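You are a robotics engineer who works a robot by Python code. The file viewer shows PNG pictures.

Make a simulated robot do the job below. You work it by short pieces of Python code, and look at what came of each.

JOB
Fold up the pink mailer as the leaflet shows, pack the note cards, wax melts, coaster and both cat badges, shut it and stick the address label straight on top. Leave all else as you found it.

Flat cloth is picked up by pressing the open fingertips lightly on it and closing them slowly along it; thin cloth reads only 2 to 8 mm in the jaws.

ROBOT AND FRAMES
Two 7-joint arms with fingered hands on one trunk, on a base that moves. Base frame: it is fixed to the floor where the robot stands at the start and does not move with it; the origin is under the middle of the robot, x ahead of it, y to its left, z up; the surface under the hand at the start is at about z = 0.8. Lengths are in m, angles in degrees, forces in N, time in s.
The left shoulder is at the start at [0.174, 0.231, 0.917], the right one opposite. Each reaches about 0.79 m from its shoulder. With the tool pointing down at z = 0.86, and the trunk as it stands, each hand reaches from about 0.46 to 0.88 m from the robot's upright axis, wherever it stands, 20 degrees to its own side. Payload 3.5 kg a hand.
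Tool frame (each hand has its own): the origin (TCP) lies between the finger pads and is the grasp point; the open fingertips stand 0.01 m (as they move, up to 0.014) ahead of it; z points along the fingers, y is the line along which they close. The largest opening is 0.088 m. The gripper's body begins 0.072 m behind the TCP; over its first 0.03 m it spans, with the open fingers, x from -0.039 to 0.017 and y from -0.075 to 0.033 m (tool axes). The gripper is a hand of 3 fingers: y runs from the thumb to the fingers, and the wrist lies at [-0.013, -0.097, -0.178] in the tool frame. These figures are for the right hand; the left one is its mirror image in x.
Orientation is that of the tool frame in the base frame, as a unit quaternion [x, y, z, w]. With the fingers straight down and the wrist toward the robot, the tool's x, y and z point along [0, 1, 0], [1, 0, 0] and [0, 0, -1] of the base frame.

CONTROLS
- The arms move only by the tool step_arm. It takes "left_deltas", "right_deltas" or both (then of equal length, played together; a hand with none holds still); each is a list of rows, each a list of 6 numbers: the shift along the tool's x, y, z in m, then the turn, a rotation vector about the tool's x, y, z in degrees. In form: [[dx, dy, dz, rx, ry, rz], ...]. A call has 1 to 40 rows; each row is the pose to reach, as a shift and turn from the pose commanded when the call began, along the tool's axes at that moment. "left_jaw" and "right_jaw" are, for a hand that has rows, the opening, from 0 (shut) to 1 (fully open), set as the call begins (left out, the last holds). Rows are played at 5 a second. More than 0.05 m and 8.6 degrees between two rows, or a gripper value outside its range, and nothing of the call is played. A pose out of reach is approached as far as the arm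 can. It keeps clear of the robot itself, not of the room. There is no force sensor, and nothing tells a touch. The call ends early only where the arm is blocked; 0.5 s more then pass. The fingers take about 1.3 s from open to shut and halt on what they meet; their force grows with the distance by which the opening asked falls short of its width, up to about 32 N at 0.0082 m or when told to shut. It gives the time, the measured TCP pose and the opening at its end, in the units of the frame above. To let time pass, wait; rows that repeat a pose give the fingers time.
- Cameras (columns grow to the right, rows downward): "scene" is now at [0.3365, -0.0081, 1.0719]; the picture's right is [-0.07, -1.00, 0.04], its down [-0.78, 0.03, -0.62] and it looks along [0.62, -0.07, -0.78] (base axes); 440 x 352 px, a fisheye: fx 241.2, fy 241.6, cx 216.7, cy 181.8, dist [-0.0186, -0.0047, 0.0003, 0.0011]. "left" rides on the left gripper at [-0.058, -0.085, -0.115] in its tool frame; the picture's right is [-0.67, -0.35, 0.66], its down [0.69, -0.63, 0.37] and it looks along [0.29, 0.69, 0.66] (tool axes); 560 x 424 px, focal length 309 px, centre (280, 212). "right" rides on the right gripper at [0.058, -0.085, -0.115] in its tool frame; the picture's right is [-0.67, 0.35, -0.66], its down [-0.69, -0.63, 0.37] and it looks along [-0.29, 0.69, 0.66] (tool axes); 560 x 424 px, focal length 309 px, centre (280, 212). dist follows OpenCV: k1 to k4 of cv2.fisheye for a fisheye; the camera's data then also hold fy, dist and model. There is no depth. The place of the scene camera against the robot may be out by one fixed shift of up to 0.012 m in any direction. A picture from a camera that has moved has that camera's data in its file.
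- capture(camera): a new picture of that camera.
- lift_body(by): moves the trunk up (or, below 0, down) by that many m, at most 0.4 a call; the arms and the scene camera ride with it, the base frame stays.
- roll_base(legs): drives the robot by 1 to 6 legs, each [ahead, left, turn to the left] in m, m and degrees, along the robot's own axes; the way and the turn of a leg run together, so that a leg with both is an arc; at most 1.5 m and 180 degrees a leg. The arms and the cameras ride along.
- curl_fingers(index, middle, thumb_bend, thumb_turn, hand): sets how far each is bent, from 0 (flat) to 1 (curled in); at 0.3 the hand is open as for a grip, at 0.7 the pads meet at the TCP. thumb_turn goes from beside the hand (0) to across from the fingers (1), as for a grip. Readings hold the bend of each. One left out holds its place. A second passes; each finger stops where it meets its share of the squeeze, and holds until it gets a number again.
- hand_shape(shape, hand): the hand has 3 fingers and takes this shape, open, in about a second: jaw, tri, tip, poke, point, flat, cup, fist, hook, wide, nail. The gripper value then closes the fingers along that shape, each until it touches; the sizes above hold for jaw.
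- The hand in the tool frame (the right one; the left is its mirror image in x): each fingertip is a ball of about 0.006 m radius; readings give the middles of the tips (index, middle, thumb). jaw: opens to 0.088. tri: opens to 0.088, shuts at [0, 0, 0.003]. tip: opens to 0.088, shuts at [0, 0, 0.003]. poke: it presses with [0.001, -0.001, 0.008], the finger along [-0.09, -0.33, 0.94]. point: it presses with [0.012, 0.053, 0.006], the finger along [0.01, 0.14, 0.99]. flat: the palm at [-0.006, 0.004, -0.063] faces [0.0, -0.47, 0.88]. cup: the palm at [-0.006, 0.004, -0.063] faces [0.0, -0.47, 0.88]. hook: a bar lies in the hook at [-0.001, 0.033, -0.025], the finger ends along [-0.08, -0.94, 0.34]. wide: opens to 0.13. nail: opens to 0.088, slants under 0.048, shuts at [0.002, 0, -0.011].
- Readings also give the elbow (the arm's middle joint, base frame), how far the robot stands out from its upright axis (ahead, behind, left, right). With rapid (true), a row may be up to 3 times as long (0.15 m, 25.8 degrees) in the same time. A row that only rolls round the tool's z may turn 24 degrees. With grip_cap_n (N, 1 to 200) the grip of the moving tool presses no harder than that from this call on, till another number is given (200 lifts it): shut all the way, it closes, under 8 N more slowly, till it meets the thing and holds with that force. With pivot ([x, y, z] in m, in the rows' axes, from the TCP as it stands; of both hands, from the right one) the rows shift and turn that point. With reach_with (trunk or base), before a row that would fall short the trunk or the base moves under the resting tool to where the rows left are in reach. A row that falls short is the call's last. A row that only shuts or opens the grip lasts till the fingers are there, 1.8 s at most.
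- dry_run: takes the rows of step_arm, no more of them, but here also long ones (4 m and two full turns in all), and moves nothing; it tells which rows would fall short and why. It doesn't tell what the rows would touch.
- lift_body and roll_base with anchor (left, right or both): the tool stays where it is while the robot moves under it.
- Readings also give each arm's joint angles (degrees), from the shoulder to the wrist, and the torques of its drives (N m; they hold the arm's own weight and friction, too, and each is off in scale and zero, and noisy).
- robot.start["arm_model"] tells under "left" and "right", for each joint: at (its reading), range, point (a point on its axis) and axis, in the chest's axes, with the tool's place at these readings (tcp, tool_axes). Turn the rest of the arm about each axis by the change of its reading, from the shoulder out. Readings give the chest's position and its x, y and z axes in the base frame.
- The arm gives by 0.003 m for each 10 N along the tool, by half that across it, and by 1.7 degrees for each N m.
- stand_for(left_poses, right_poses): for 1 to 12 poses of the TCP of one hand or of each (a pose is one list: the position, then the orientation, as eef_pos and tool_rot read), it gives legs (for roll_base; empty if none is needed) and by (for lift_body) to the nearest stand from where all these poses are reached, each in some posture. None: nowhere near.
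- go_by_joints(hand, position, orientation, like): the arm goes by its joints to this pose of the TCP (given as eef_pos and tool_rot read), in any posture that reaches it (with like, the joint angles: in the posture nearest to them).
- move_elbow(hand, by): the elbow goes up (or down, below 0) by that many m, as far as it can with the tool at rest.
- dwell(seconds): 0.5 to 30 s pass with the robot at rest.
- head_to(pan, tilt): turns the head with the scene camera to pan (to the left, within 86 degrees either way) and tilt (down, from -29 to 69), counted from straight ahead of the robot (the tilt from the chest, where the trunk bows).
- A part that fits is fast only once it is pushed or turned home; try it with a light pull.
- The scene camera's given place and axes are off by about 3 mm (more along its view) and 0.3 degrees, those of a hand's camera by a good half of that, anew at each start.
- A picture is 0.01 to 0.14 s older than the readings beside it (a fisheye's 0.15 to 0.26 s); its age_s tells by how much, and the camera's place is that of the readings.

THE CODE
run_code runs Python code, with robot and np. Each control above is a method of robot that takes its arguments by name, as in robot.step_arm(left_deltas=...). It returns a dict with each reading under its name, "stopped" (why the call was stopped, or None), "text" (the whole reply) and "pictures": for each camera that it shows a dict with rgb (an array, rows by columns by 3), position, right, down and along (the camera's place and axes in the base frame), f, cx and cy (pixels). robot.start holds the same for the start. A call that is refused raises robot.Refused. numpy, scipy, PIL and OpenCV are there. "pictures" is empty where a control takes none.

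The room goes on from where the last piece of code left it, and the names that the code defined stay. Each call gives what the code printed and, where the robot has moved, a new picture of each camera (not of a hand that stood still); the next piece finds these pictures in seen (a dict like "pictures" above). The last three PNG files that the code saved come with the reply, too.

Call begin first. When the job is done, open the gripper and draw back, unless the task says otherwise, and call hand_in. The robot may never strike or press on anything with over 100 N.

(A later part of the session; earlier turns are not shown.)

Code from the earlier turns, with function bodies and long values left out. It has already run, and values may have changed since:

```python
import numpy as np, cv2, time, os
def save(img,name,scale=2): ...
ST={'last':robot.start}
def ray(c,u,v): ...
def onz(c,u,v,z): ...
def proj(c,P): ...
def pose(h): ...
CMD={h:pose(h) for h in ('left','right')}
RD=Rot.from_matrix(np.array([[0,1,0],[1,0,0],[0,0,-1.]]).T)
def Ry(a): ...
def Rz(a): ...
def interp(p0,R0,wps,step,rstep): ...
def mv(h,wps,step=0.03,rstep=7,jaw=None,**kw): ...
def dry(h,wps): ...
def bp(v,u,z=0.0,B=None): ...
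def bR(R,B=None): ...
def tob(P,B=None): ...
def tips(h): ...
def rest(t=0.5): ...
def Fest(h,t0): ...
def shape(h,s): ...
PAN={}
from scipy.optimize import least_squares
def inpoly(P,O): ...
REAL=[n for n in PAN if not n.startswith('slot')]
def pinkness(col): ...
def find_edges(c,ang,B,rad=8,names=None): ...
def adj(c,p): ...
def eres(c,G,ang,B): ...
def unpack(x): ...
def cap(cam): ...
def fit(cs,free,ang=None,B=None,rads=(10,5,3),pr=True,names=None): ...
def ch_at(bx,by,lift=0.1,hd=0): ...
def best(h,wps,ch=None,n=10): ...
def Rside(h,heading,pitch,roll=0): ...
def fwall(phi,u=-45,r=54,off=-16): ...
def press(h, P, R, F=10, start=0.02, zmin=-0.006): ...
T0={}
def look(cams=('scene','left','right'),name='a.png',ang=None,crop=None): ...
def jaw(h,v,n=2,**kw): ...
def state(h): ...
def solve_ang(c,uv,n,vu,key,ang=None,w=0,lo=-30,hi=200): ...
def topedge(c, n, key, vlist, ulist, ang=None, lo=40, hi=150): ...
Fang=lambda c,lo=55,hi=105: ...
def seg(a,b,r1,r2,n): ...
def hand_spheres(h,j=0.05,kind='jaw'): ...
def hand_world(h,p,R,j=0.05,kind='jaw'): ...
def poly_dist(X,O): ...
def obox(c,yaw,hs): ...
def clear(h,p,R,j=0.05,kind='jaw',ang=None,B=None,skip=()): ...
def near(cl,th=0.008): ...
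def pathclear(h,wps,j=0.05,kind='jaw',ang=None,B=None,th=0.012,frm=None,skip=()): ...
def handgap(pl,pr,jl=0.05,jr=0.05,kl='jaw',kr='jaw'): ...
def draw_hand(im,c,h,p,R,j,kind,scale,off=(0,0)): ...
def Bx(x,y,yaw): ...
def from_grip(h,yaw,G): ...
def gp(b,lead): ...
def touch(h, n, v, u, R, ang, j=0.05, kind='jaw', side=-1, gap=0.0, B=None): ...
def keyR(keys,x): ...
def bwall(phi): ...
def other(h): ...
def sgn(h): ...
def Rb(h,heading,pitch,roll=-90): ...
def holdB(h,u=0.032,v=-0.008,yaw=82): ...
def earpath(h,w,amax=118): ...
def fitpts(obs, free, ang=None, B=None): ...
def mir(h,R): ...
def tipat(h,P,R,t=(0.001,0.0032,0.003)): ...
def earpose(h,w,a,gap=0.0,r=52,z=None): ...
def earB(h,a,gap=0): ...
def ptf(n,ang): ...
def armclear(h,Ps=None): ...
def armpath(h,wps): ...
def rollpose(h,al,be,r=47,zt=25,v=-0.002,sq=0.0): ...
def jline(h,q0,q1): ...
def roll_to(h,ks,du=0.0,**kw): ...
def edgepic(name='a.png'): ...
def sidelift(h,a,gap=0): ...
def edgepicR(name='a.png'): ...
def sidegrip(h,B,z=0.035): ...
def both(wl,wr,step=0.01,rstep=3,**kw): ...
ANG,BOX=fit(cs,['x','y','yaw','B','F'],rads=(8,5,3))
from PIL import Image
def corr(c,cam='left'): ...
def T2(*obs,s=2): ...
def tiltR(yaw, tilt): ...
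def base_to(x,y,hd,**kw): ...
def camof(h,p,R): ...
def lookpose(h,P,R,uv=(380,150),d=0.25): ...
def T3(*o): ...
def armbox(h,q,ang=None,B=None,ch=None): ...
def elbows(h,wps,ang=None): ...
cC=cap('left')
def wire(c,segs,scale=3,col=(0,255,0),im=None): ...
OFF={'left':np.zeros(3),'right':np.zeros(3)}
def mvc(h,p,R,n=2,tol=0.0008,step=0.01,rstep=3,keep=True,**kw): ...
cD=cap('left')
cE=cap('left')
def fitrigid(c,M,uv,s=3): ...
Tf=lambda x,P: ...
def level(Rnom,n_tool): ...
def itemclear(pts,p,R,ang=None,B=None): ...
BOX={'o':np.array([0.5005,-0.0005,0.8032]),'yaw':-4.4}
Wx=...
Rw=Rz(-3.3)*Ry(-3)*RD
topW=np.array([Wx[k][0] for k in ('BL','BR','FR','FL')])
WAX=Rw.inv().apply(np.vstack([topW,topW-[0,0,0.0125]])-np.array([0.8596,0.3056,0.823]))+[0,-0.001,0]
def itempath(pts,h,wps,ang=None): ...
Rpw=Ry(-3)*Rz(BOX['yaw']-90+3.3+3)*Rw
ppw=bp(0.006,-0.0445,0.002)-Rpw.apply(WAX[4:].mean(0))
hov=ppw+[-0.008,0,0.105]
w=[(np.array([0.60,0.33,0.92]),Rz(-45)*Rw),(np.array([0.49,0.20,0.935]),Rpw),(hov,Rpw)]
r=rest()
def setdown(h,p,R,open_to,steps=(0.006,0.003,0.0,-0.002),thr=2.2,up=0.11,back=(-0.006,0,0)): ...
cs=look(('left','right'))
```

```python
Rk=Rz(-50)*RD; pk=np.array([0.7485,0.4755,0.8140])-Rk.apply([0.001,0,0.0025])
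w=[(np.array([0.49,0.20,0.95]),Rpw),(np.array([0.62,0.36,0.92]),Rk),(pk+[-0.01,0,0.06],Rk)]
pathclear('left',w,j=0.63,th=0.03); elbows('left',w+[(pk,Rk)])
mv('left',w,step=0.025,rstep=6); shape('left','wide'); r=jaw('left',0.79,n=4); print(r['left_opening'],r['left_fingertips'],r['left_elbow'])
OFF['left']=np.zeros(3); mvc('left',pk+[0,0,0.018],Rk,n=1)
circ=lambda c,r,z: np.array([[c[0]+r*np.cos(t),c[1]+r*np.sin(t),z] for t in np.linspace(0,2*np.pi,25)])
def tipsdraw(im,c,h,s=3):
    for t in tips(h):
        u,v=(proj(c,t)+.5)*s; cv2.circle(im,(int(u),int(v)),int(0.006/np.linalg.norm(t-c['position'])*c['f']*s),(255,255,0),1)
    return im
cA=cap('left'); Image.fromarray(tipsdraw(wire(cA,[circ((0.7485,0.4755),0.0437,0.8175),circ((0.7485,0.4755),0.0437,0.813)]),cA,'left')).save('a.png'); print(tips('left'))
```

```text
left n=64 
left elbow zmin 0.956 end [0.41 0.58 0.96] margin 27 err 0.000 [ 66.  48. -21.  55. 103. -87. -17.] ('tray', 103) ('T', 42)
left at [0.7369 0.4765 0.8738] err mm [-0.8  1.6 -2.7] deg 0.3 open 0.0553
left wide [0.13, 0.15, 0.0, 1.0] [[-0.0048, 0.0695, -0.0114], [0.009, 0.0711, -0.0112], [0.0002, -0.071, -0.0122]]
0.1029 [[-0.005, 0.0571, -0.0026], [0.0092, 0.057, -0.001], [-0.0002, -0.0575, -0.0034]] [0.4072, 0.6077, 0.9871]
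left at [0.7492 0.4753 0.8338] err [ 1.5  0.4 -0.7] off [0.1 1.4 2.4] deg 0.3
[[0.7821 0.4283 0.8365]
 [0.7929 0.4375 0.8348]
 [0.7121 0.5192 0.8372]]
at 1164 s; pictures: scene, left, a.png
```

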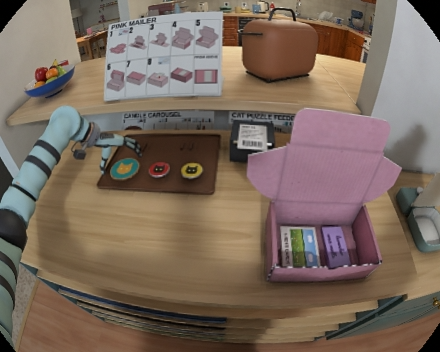

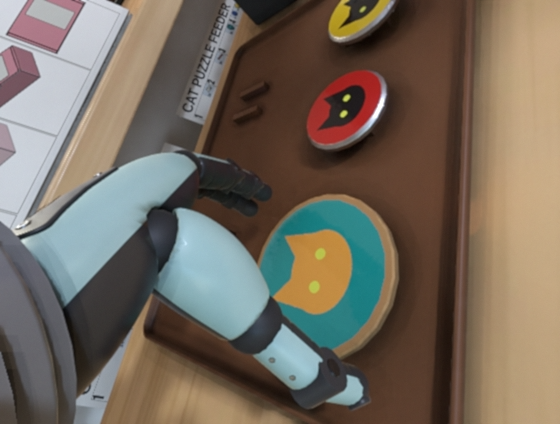

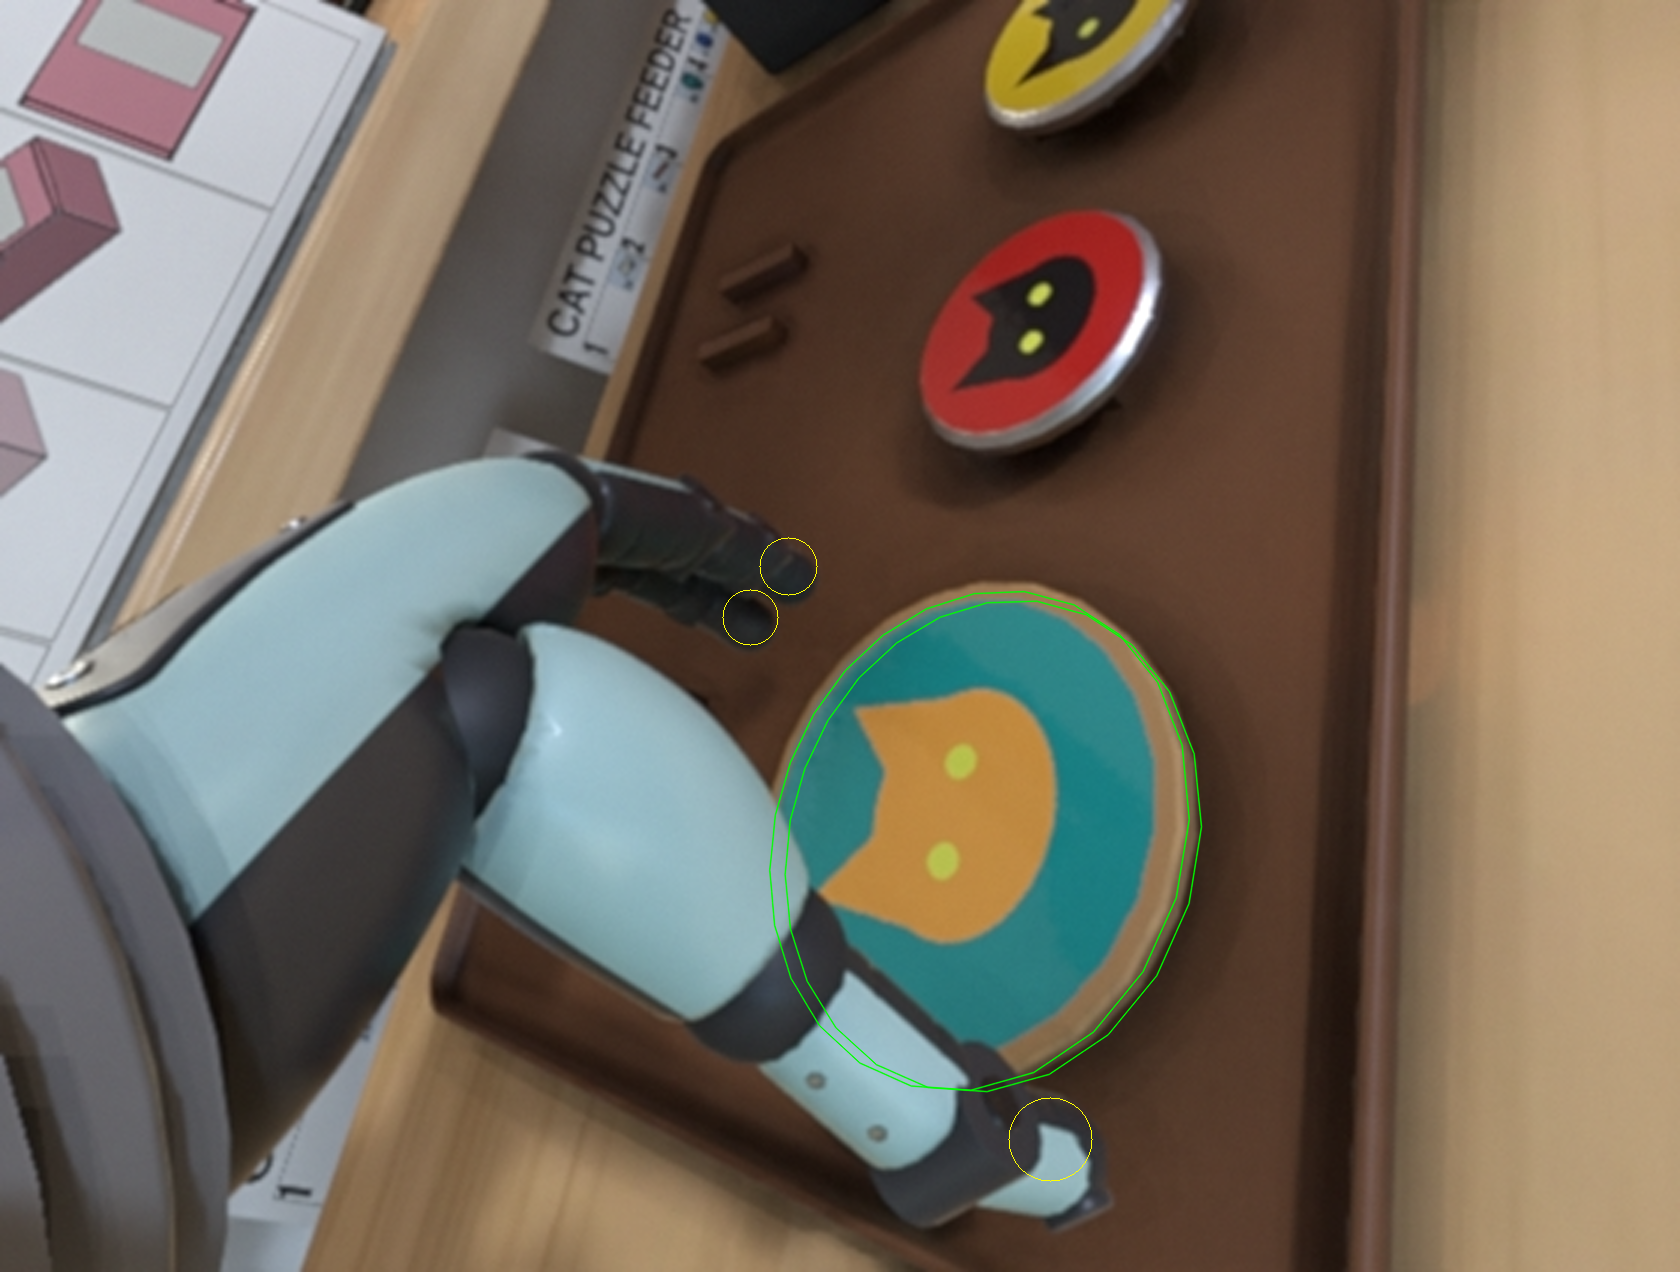

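```python
pk=pk+[0,-0.0005,0]
mvc('left',pk,Rk,n=2,step=0.005,tol=0.001); print(tips('left'))
r=jaw('left',0.55,n=9,grip_cap_n=7); print(r['left_opening'],r['left_fingertips'],tips('left')); pk_act=pose('left')[0]
cA=cap('left')
mv('left',(CMD['left'][0]+[0,0,0.025],Rk),step=0.004); r=rest(); print(r['left_opening'],r['left_fingertips']); cB=cap('left'); save(np.hstack([cA['rgb'],cB['rgb']]),'b.png',1.7)
```

```text
left at [0.7465 0.4752 0.8165] err [-1.2  0.8  0. ] off [-1.4 -0.1  1. ] deg 0.3
[[0.7794 0.4282 0.8192]
 [0.7902 0.4374 0.8175]
 [0.7094 0.5191 0.8199]]
0.0839 [[-0.0044, 0.0478, 0.0029], [0.009, 0.0482, 0.0028], [0.0002, -0.0502, 0.0014]] [[0.7762 0.4345 0.8144]
 [0.7868 0.4428 0.8144]
 [0.7168 0.5126 0.816 ]]
left at [0.7481 0.4746 0.8407] err mm [ 1.8  0.3 -1.8] deg 0.3 open 0.0846
0.0845 [[-0.0038, 0.0478, 0.003], [0.0085, 0.0478, 0.0033], [0.0002, -0.0502, 0.0014]]
at 1173 s; pictures: scene, left, b.png
```

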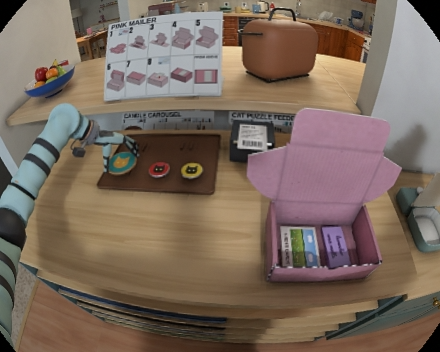

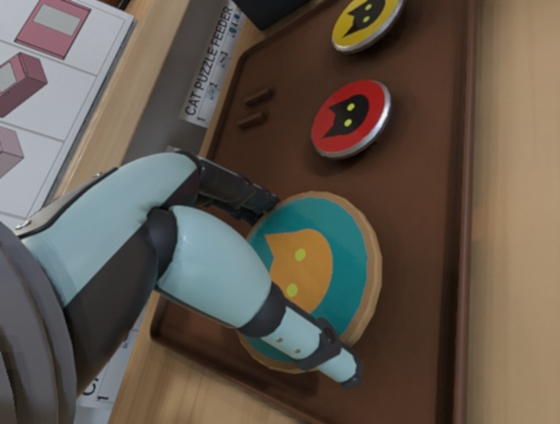

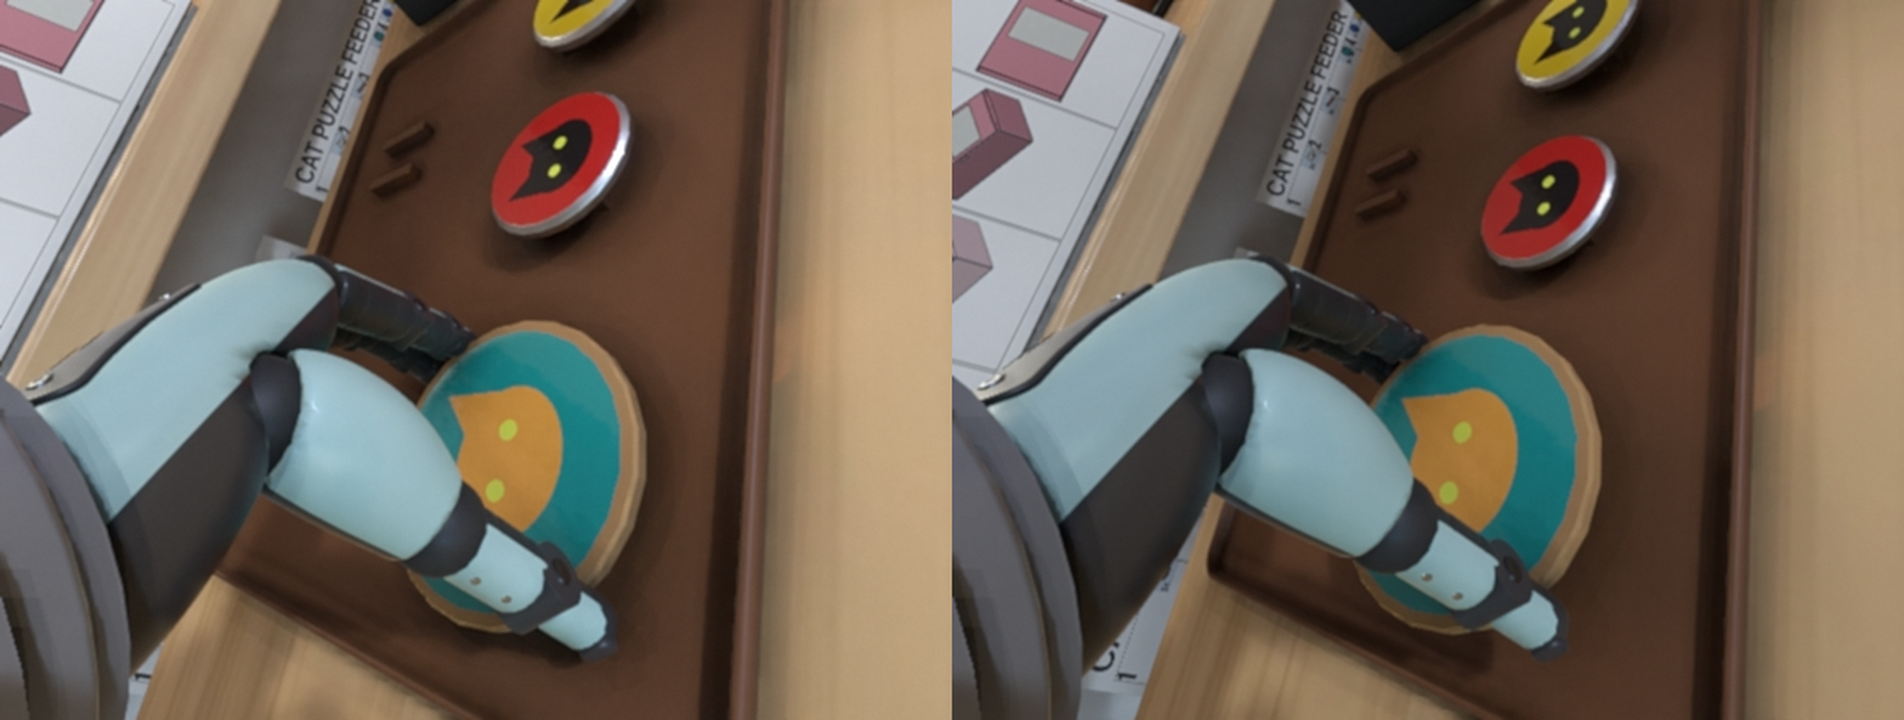

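```python
COA=np.vstack([circ((0.001,0),0.0437,-0.001)[:-1:3],circ((0.001,0),0.0437,0.0035)[:-1:3]])
Rpk=bR(Rz(-58)*RD); ppk=bp(0.008,0.030,0.018)
print(itemclear(COA,ppk,Rpk),near(clear('left',ppk,Rpk,1.15),0.03))
hov=ppk+[-0.008,0,0.10]
w=[(np.array([0.73,0.46,0.88]),Rk),(np.array([0.58,0.34,0.92]),Rpk),(np.array([0.49,0.20,0.93]),Rpk),(hov,Rpk)]
pathclear('left',w,j=1.0,th=0.03,skip=('tray',)); elbows('left',w+[(ppk,Rpk)]); itempath(COA,'left',w)
mv('left',w,step=0.014,rstep=4); r=rest(); print(r['left_opening'],r['left_elbow']); cs=look(('left','right'))
```

```text
v -34..51 u -12..73 z 15..19 indextip/base:9 middletip/base:9 thumbtip/base:10 indextip/table:12 middletip/table:12 thumbtip/table:13 middle/B:14 middletip/B:16 thumbtip/IL:17 thumbtip/eFL:21 middle/lid:21 thumb/IL:22 thumbtip/SL:23 index/base:23 middle/base:23 index/table:26 middle/table:26 thumb/eFL:26 index/B:26 indextip/B:28 thumb/SL:28 thumb/base:28
left n=60 
left elbow zmin 0.966 end [0.46 0.41 0.97] margin 19 err 0.000 [ 87.  20. -65.  94.  76. -77.  54.] ('table', 118) ('wL', 63)
item (np.float64(0.0315), 'lid', 59)
left at [0.5022 0.029  0.9198] err mm [-0.6  0.2 -1.4] deg 0.1 open 0.0767
0.0767 [0.4662, 0.3942, 1.0044]
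at 1183 s; pictures: scene, left, a.png
```

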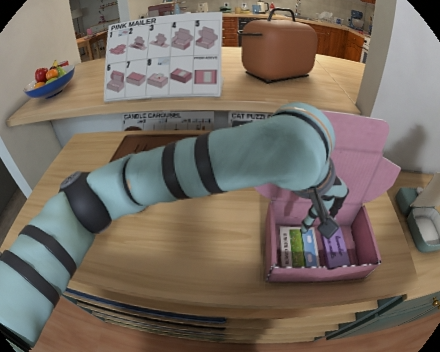

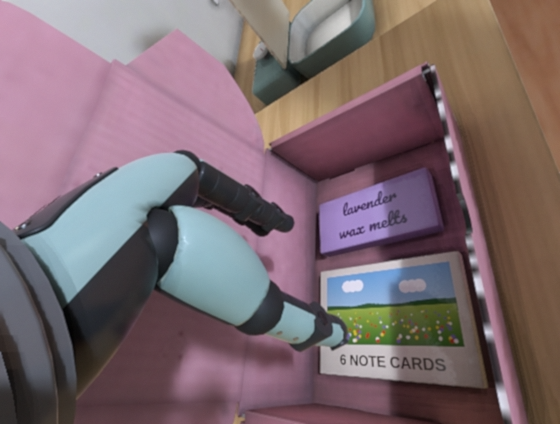

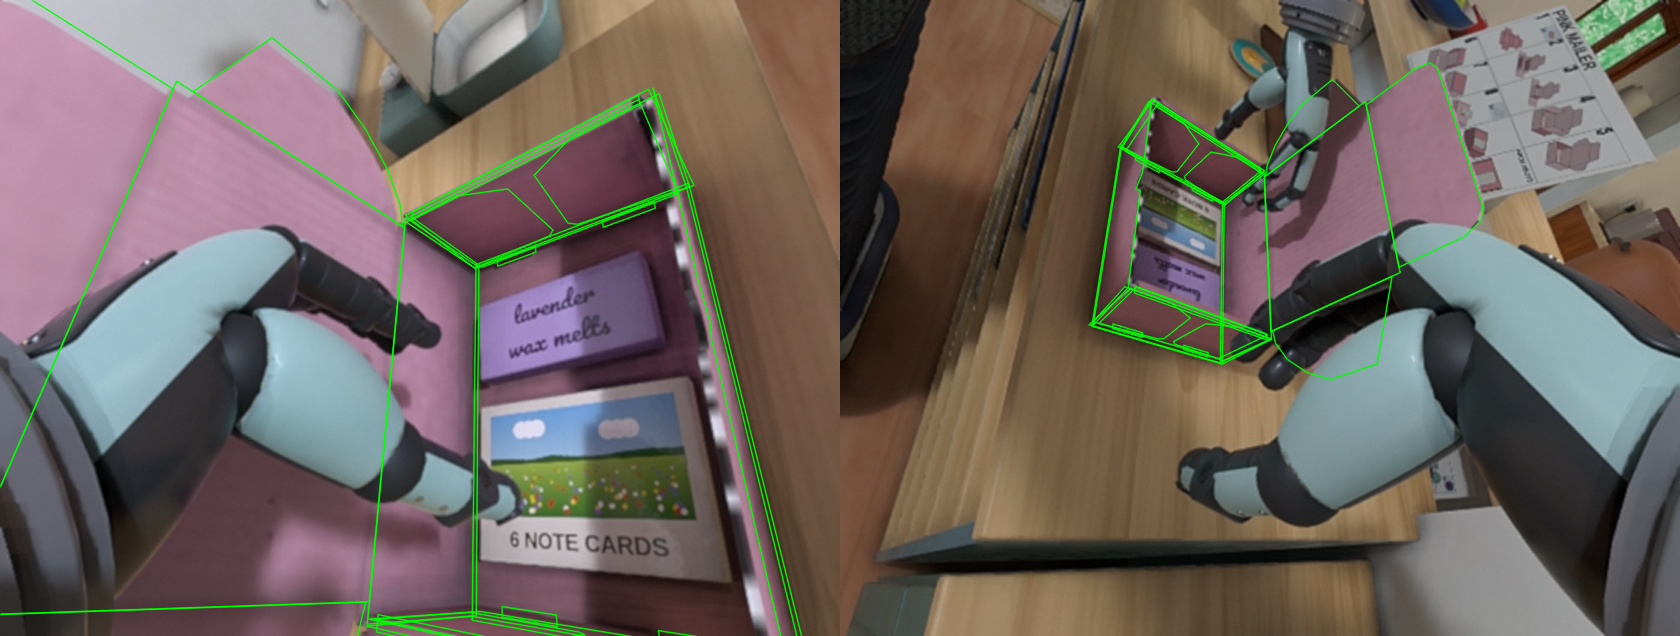

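```python
c=cs[1]; P=onz(c,(1252-840)/1.5,60/1.5,0.805); print(P)
wv=lookpose('left',P,Rz(-35)*RD,(390,220),0.26); print(wv[0])
w=[(np.array([0.49,0.20,0.94]),Rpk),(np.array([0.56,0.36,0.94]),Rpk),wv]
pathclear('left',w,j=1.0,th=0.03); elbows('left',w)
mv('left',w,step=0.025,rstep=6); rest(); cA=cap('left'); cS=cap('scene'); save(cA['rgb'],'a.png',3); save(cS['rgb'][110:250,70:250],'s.png',6)
```

```text
[0.6568 0.4325 0.805 ]
[0.6396 0.4946 0.9118]
left n=52 
left elbow zmin 1.009 end [0.32 0.69 1.03] margin 20 err 0.000 [ 56.  80. -28.  99. 110. -76.  20.] ('table', 159) ('T', 84)
left at [0.6375 0.4949 0.9115] err mm [-2.1  0.3 -0.3] deg 0.4 open 0.0767
at 1189 s; pictures: scene, left, a.png, s.png
```

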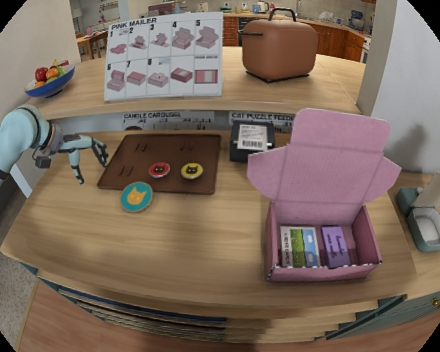

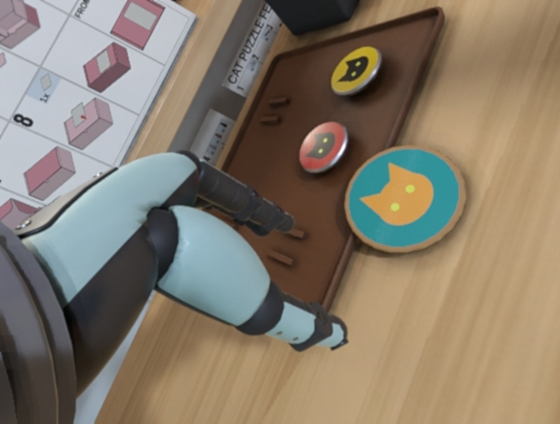

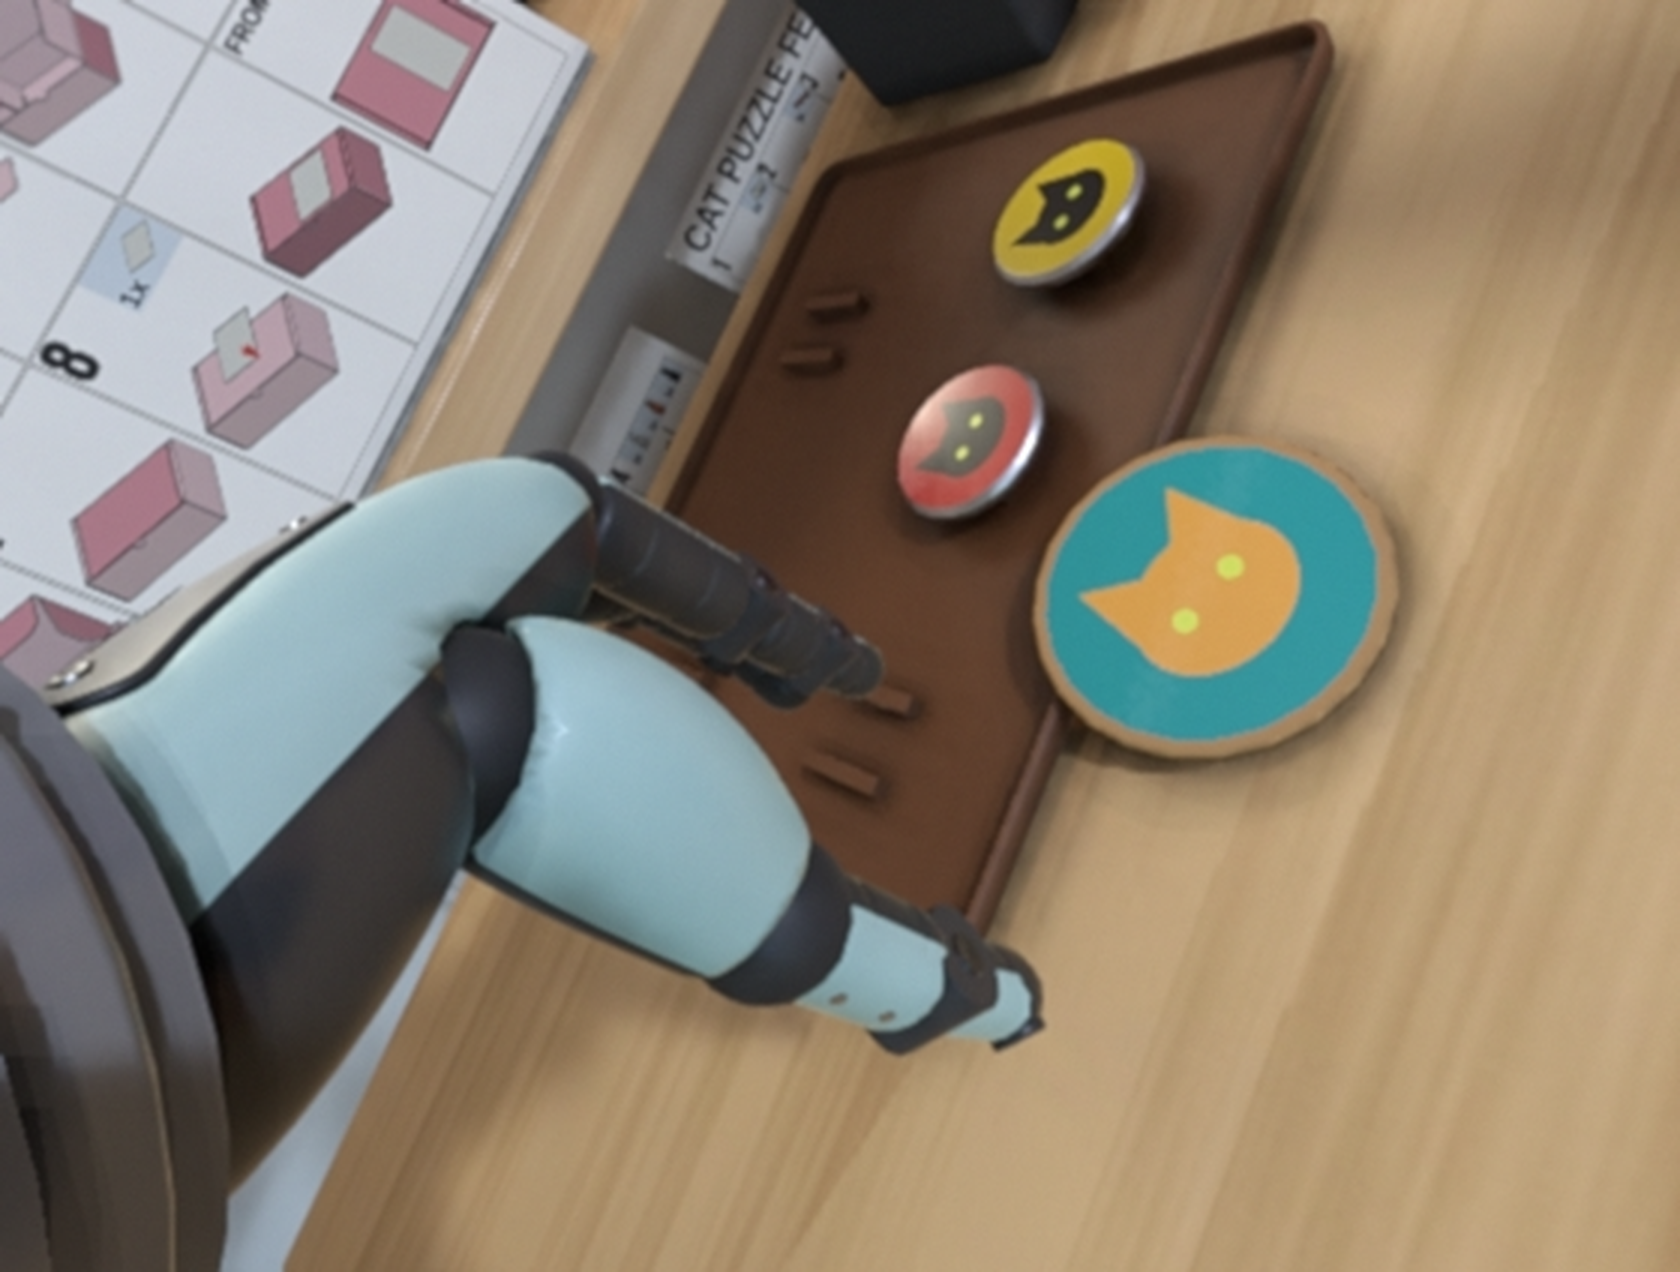

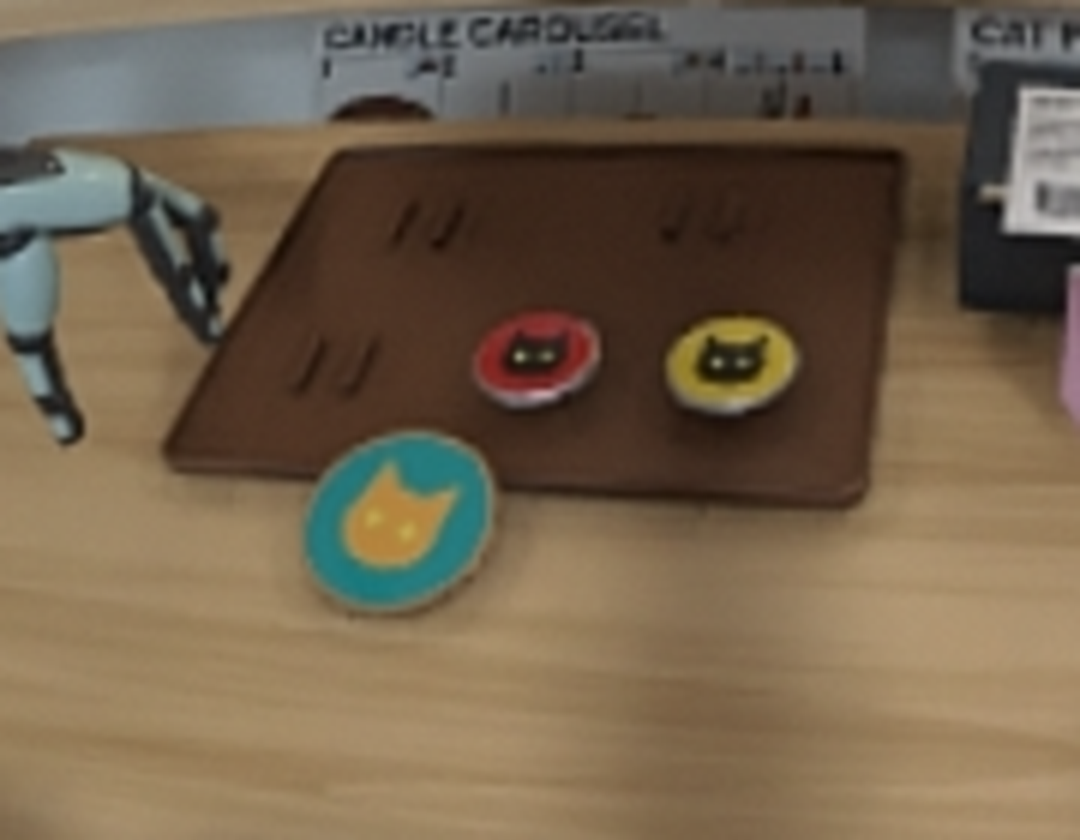

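```python
wv=lookpose('left',P,Rz(-90)*RD,(390,220),0.24); print(wv[0]); elbows('left',[wv]); pathclear('left',[wv],j=1.0,th=0.03)
mv('left',[wv],step=0.025,rstep=6); rest(); cB=cap('left'); save(cB['rgb'],'b.png',3)
```

```text
[0.6991 0.4718 0.8947]
left elbow zmin 0.976 end [0.43 0.57 1.  ] margin 31 err 0.000 [  77.   49.  -19.   48.  133. -127.  -30.] ('table', 130) ('wL', 369)
left n=14 
left at [0.7002 0.4725 0.8921] err mm [ 1.1  0.7 -2.6] deg 0.4 open 0.0767
at 1192 s; pictures: scene, left, b.png
```

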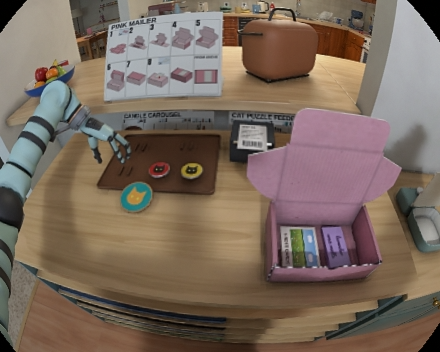

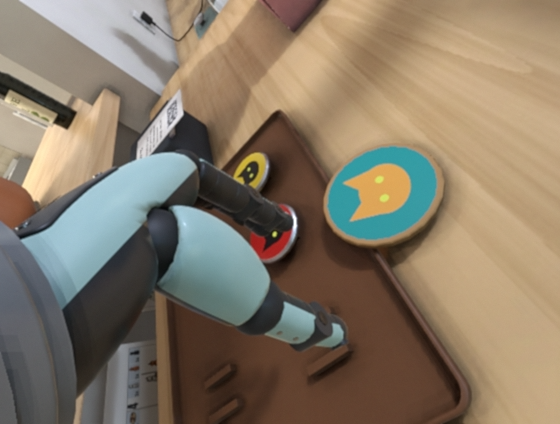

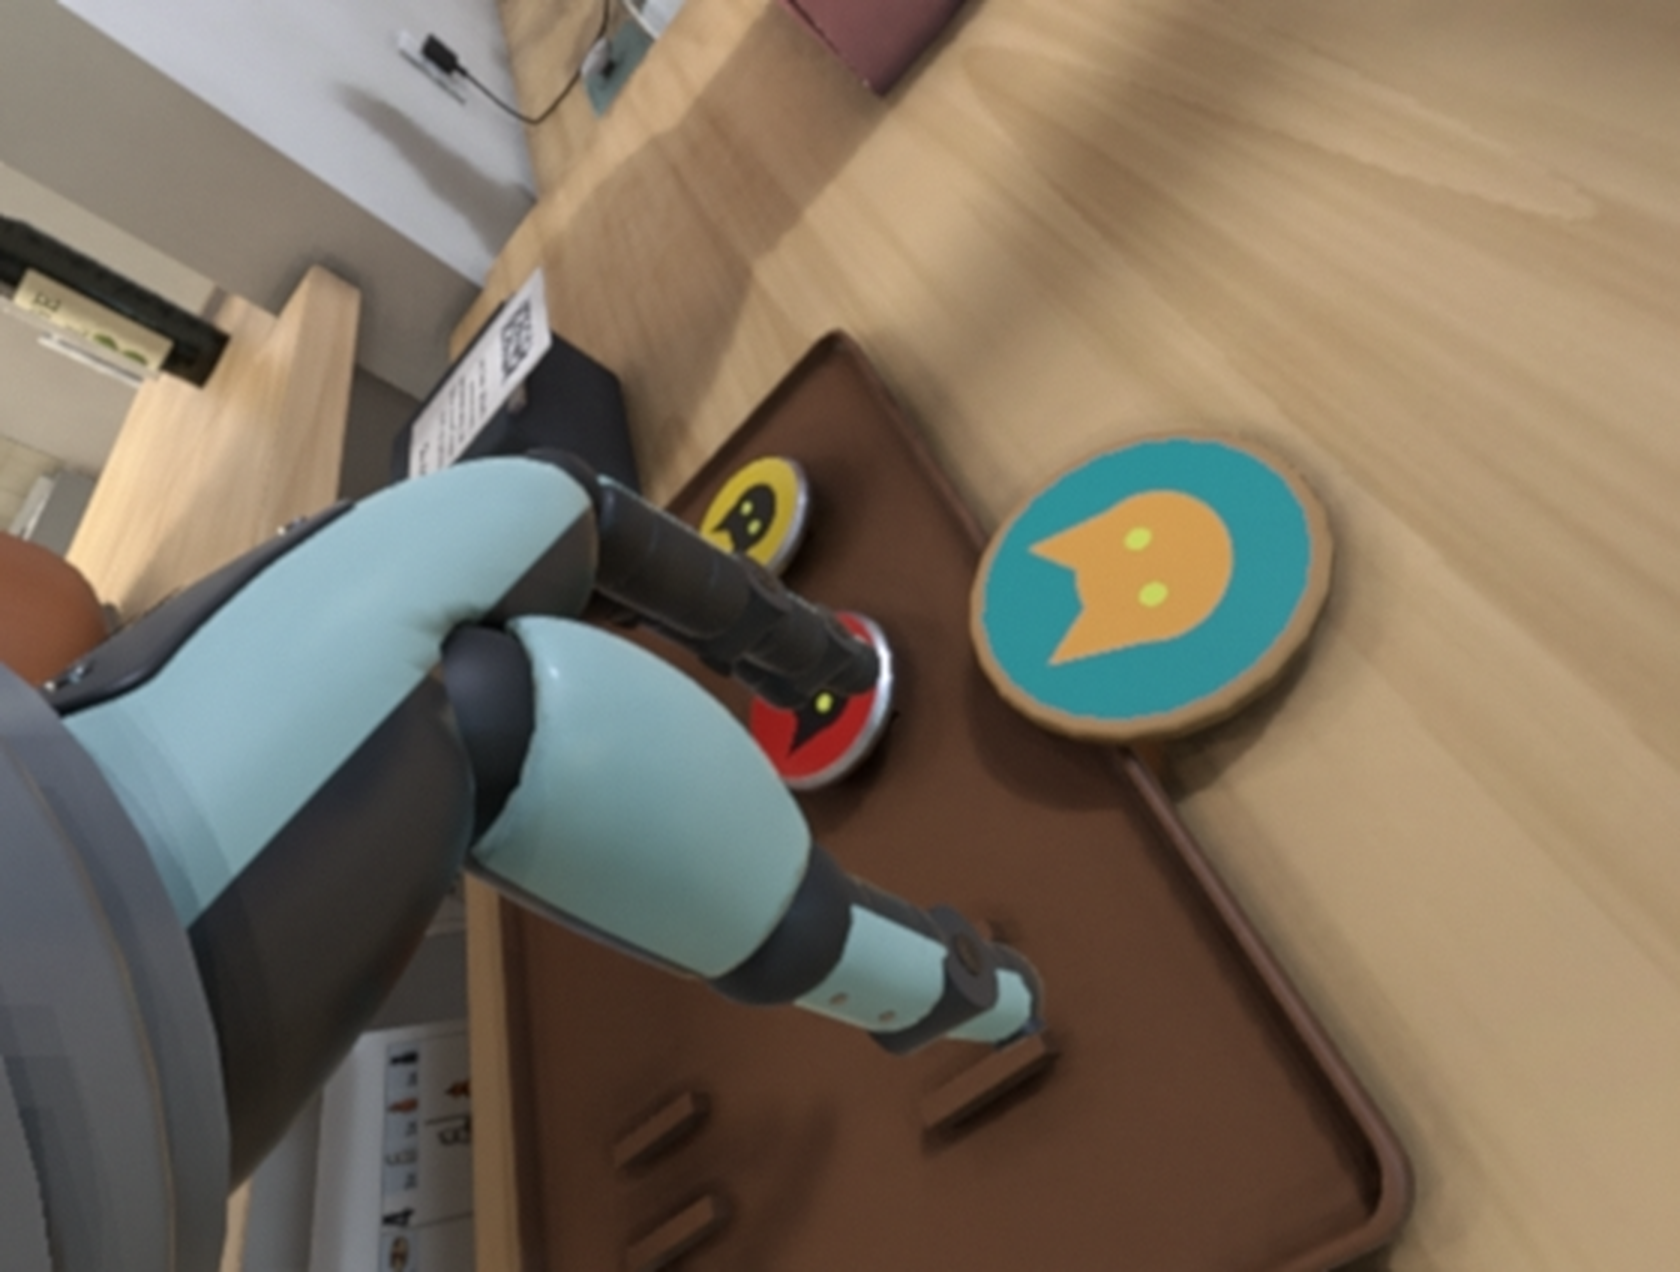

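```python
def blob(c,kind):
    im=cv2.resize(c['rgb'],None,fx=3,fy=3,interpolation=cv2.INTER_CUBIC).astype(float); r,g,b=im[...,0],im[...,1],im[...,2]
    m={'teal':(g>1.55*r)&(b>1.5*r)&(g>60),'red':(r>2.0*g)&(r>2.0*b)&(r>95),'yellow':(r>2.0*b)&(g>1.8*b)&(r>130)&(g>0.72*r)}[kind].astype(np.uint8)
    m=cv2.morphologyEx(m,cv2.MORPH_OPEN,np.ones((3,3),np.uint8))
    cs_,_=cv2.findContours(m,cv2.RETR_EXTERNAL,cv2.CHAIN_APPROX_NONE); big=max(cv2.contourArea(k) for k in cs_)
    pts=np.vstack([k[:,0] for k in cs_ if cv2.contourArea(k)>0.15*big]); hull=cv2.convexHull(pts)
    d=np.array([abs(cv2.pointPolygonTest(hull,(float(x),float(y)),True)) for x,y in pts]); pts=pts[d<2.5][::4]
    return (pts+.5)/3-.5
def discfit(cs_,kind,C0,n0=(0,0,1),r0=0.040,fixr=False):
    D=[(c['position'],np.array([ray(c,*p) for p in blob(c,kind)])) for c in cs_]
    n0=np.array(n0,float); e1=np.cross(n0,[0,1,0.01]); e1/=np.linalg.norm(e1); e2=np.cross(n0,e1)
    def un(x):
        n=n0+x[3]*e1+x[4]*e2; return np.array(C0)+x[:3]*0.01,n/np.linalg.norm(n),r0+(0 if fixr else x[5]*0.01)
    def fun(x):
        C,n,r=un(x); out=[]
        for o,d in D:
            t=((C-o)@n)/(d@n); out.append((np.linalg.norm(o+d*t[:,None]-C,axis=1)-r)*1000)
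        return np.r_[np.concatenate(out),x[3:]*0.5]
    s_=least_squares(fun,np.zeros(6),loss='cauchy',f_scale=0.4); C,n,r=un(s_.x)
    print(kind,'C',np.round(C,4),'n',np.round(n,3),'r %.4f'%r,'res %.2f'%np.median(np.abs(s_.fun))); return C,n,r
Cc,nc,rc=discfit([cA,cB],'teal',(0.655,0.43,0.81))
for c in (cA,cB): discfit([c],'teal',Cc,nc,rc,True)
print('rim',T3((cA,1326,28),(cB,838,332)))
```

```text
teal C [0.651  0.4114 0.8097] n [-0.175  0.009  0.985] r 0.0407 res 0.31
teal C [0.6508 0.4117 0.8098] n [-0.17   0.008  0.985] r 0.0407 res 0.10
teal C [0.6518 0.4109 0.81  ] n [-0.17   0.006  0.985] r 0.0407 res 0.10
rim (array([0.6694, 0.215 , 0.8037]), [[-0.1, -0.1], [0.2, 0.1]])
at 1192 s; pictures: none, as the robot has not moved
```

```python
discfit([cC,cD,cE],'teal',(0.7485,0.4755,0.818),r0=rc,fixr=True)
discfit([cA,cB,cC],'yellow',(0.7375,0.28,0.818),r0=0.027)
Rk=Ry(-8)*Rz(-90)*RD
mid=Cc-0.002*nc; pk=np.array([mid[0],mid[1],0.8065])-Rk.apply([0.0012,0,0.0025]); print(pk)
w=[(pk+[0,0,0.05],Rk)]; elbows('left',w+[(pk,Rk)]); print(near(clear('left',pk,Rk,1.1),0.02))
mv('left',w,step=0.02,rstep=5,jaw=0.80); r=jaw('left',0.745,n=4); print(r['left_opening'],r['left_fingertips'],r['left_bend'])
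OFF['left']=np.zeros(3); mvc('left',pk+[0,0,0.016],Rk,n=2); T0['left']=ST['last']['left_joint torques']
def circ3(C,n,r):
    e1=np.cross(n,[0,1,0.01]); e1/=np.linalg.norm(e1); e2=np.cross(n,e1); return np.array([C+r*(np.cos(t)*e1+np.sin(t)*e2) for t in np.linspace(0,2*np.pi,33)])
c=cap('left'); Image.fromarray(tipsdraw(wire(c,[circ3(Cc,nc,0.0440),circ3(Cc-0.004*nc,nc,0.0440)]),c,'left')).save('a.png'); print(tips('left'))
```

```text
teal C [0.7514 0.4714 0.8151] n [0.004 0.02  1.   ] r 0.0407 res 0.57
yellow C [0.73   0.2893 0.8047] n [-0.431  0.471  0.77 ] r 0.0351 res 87.61
[0.6499 0.4114 0.8088]
left elbow zmin 0.907 end [0.38 0.6  0.91] margin 30 err 0.000 [  54.   47.  -15.   81.  116. -105.  -31.] ('table', 63) ('wL', 304)
indextip/table:-1 thumbtip/table:0 middletip/table:1 middletip/tray:8 middle/tray:9 index/table:12 middle/table:14 thumb/table:18
left at [0.65   0.4128 0.8566] err mm [ 0.1  1.4 -2.2] deg 0.3 open 0.0995
0.0942 [[-0.0045, 0.0473, 0.0029], [0.0086, 0.0554, 0.0013], [0.0002, -0.0537, -0.0014]] [0.31, 0.27, 0.14, 0.97]
left at [0.649  0.4121 0.8252] err [-0.9  0.7  0.4] off [-2.1 -0.2  1.2] deg 0.2
[[0.6439 0.3627 0.8231]
 [0.6576 0.3567 0.825 ]
 [0.6491 0.4658 0.8267]]
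at 1199 s; pictures: scene, left, a.png
```

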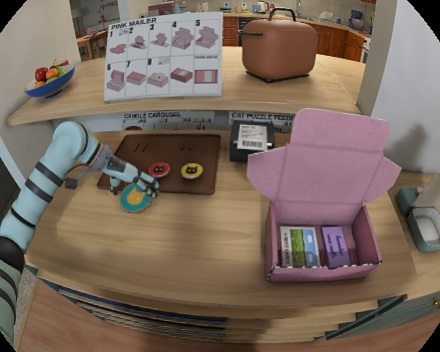

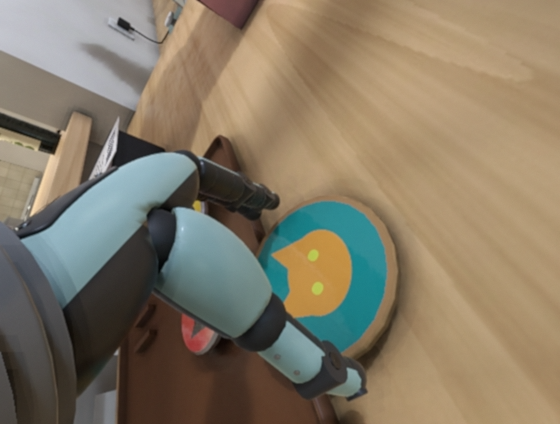

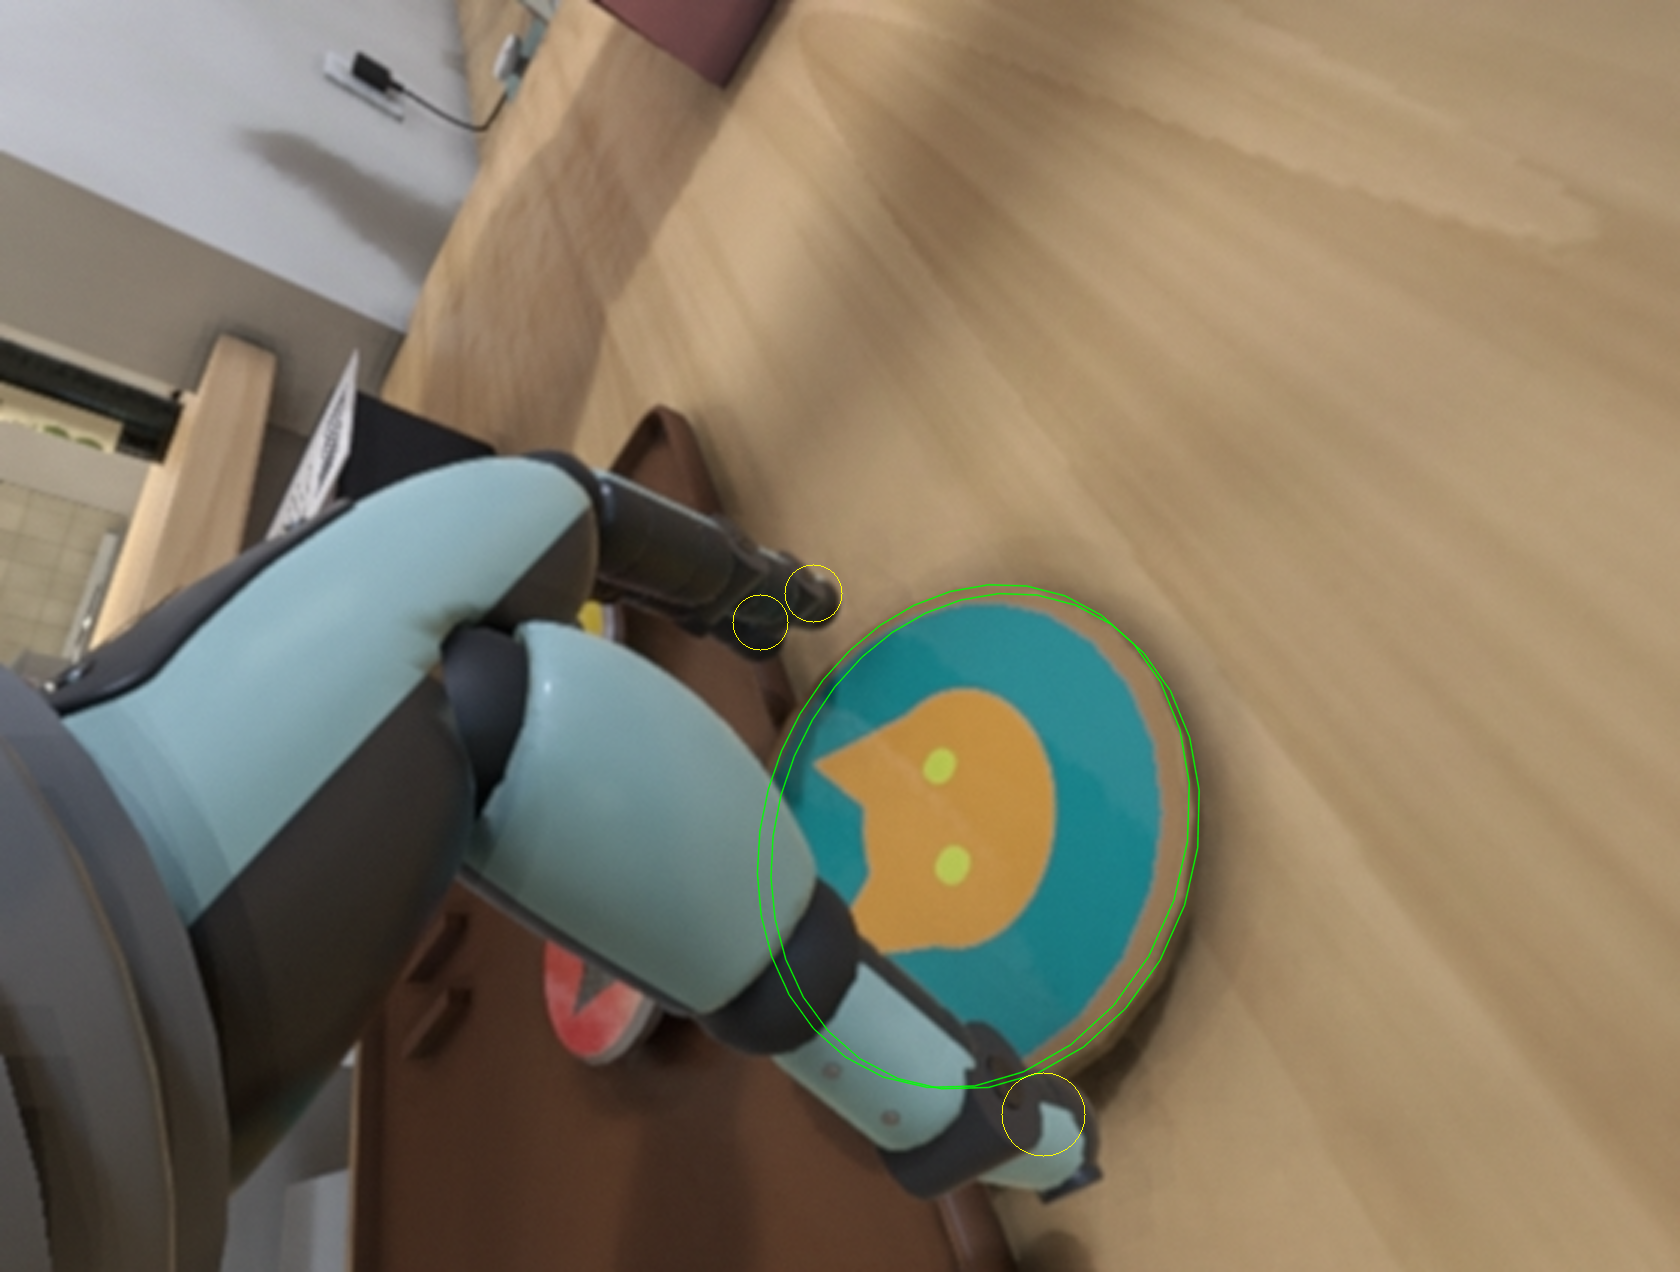

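```python
mv('left',(pk+[0,0,0.04],Rk),step=0.015,quiet=True)
shape('left','wide'); r=jaw('left',0.76,n=6,grip_cap_n=12); print(r['left_opening'],r['left_fingertips'],r['left_bend'])
c=cap('left'); C2,n2,_=discfit([c],'teal',Cc,nc,rc,True)
mvc('left',pk+[0,0.001,0.014],Rk,n=2); T0['left']=ST['last']['left_joint torques']; print(tips('left'))
c=cap('left'); C3,n3,_=discfit([c],'teal',Cc,nc,rc,True)
```

```text
left wide [0.13, 0.15, 0.0, 1.0] [[-0.0045, 0.0695, -0.0119], [0.0091, 0.0707, -0.0107], [-0.0004, -0.0716, -0.0128]]
0.0977 [[-0.0049, 0.0554, 0.0], [0.009, 0.0565, 0.0012], [-0.0001, -0.0559, -0.0027]] [0.27, 0.26, 0.12, 0.98]
teal C [0.6521 0.4129 0.8128] n [-0.168  0.011  0.986] r 0.0407 res 0.11
left at [0.6483 0.413  0.8229] err [-1.6  0.6  0.1] off [-0.8  0.4  1.3] deg 0.2
[[0.6433 0.3576 0.8221]
 [0.6573 0.3565 0.8228]
 [0.6479 0.4689 0.8257]]
teal C [0.6522 0.412  0.8116] n [-0.164  0.022  0.986] r 0.0407 res 0.12
at 1208 s; pictures: scene, left
```

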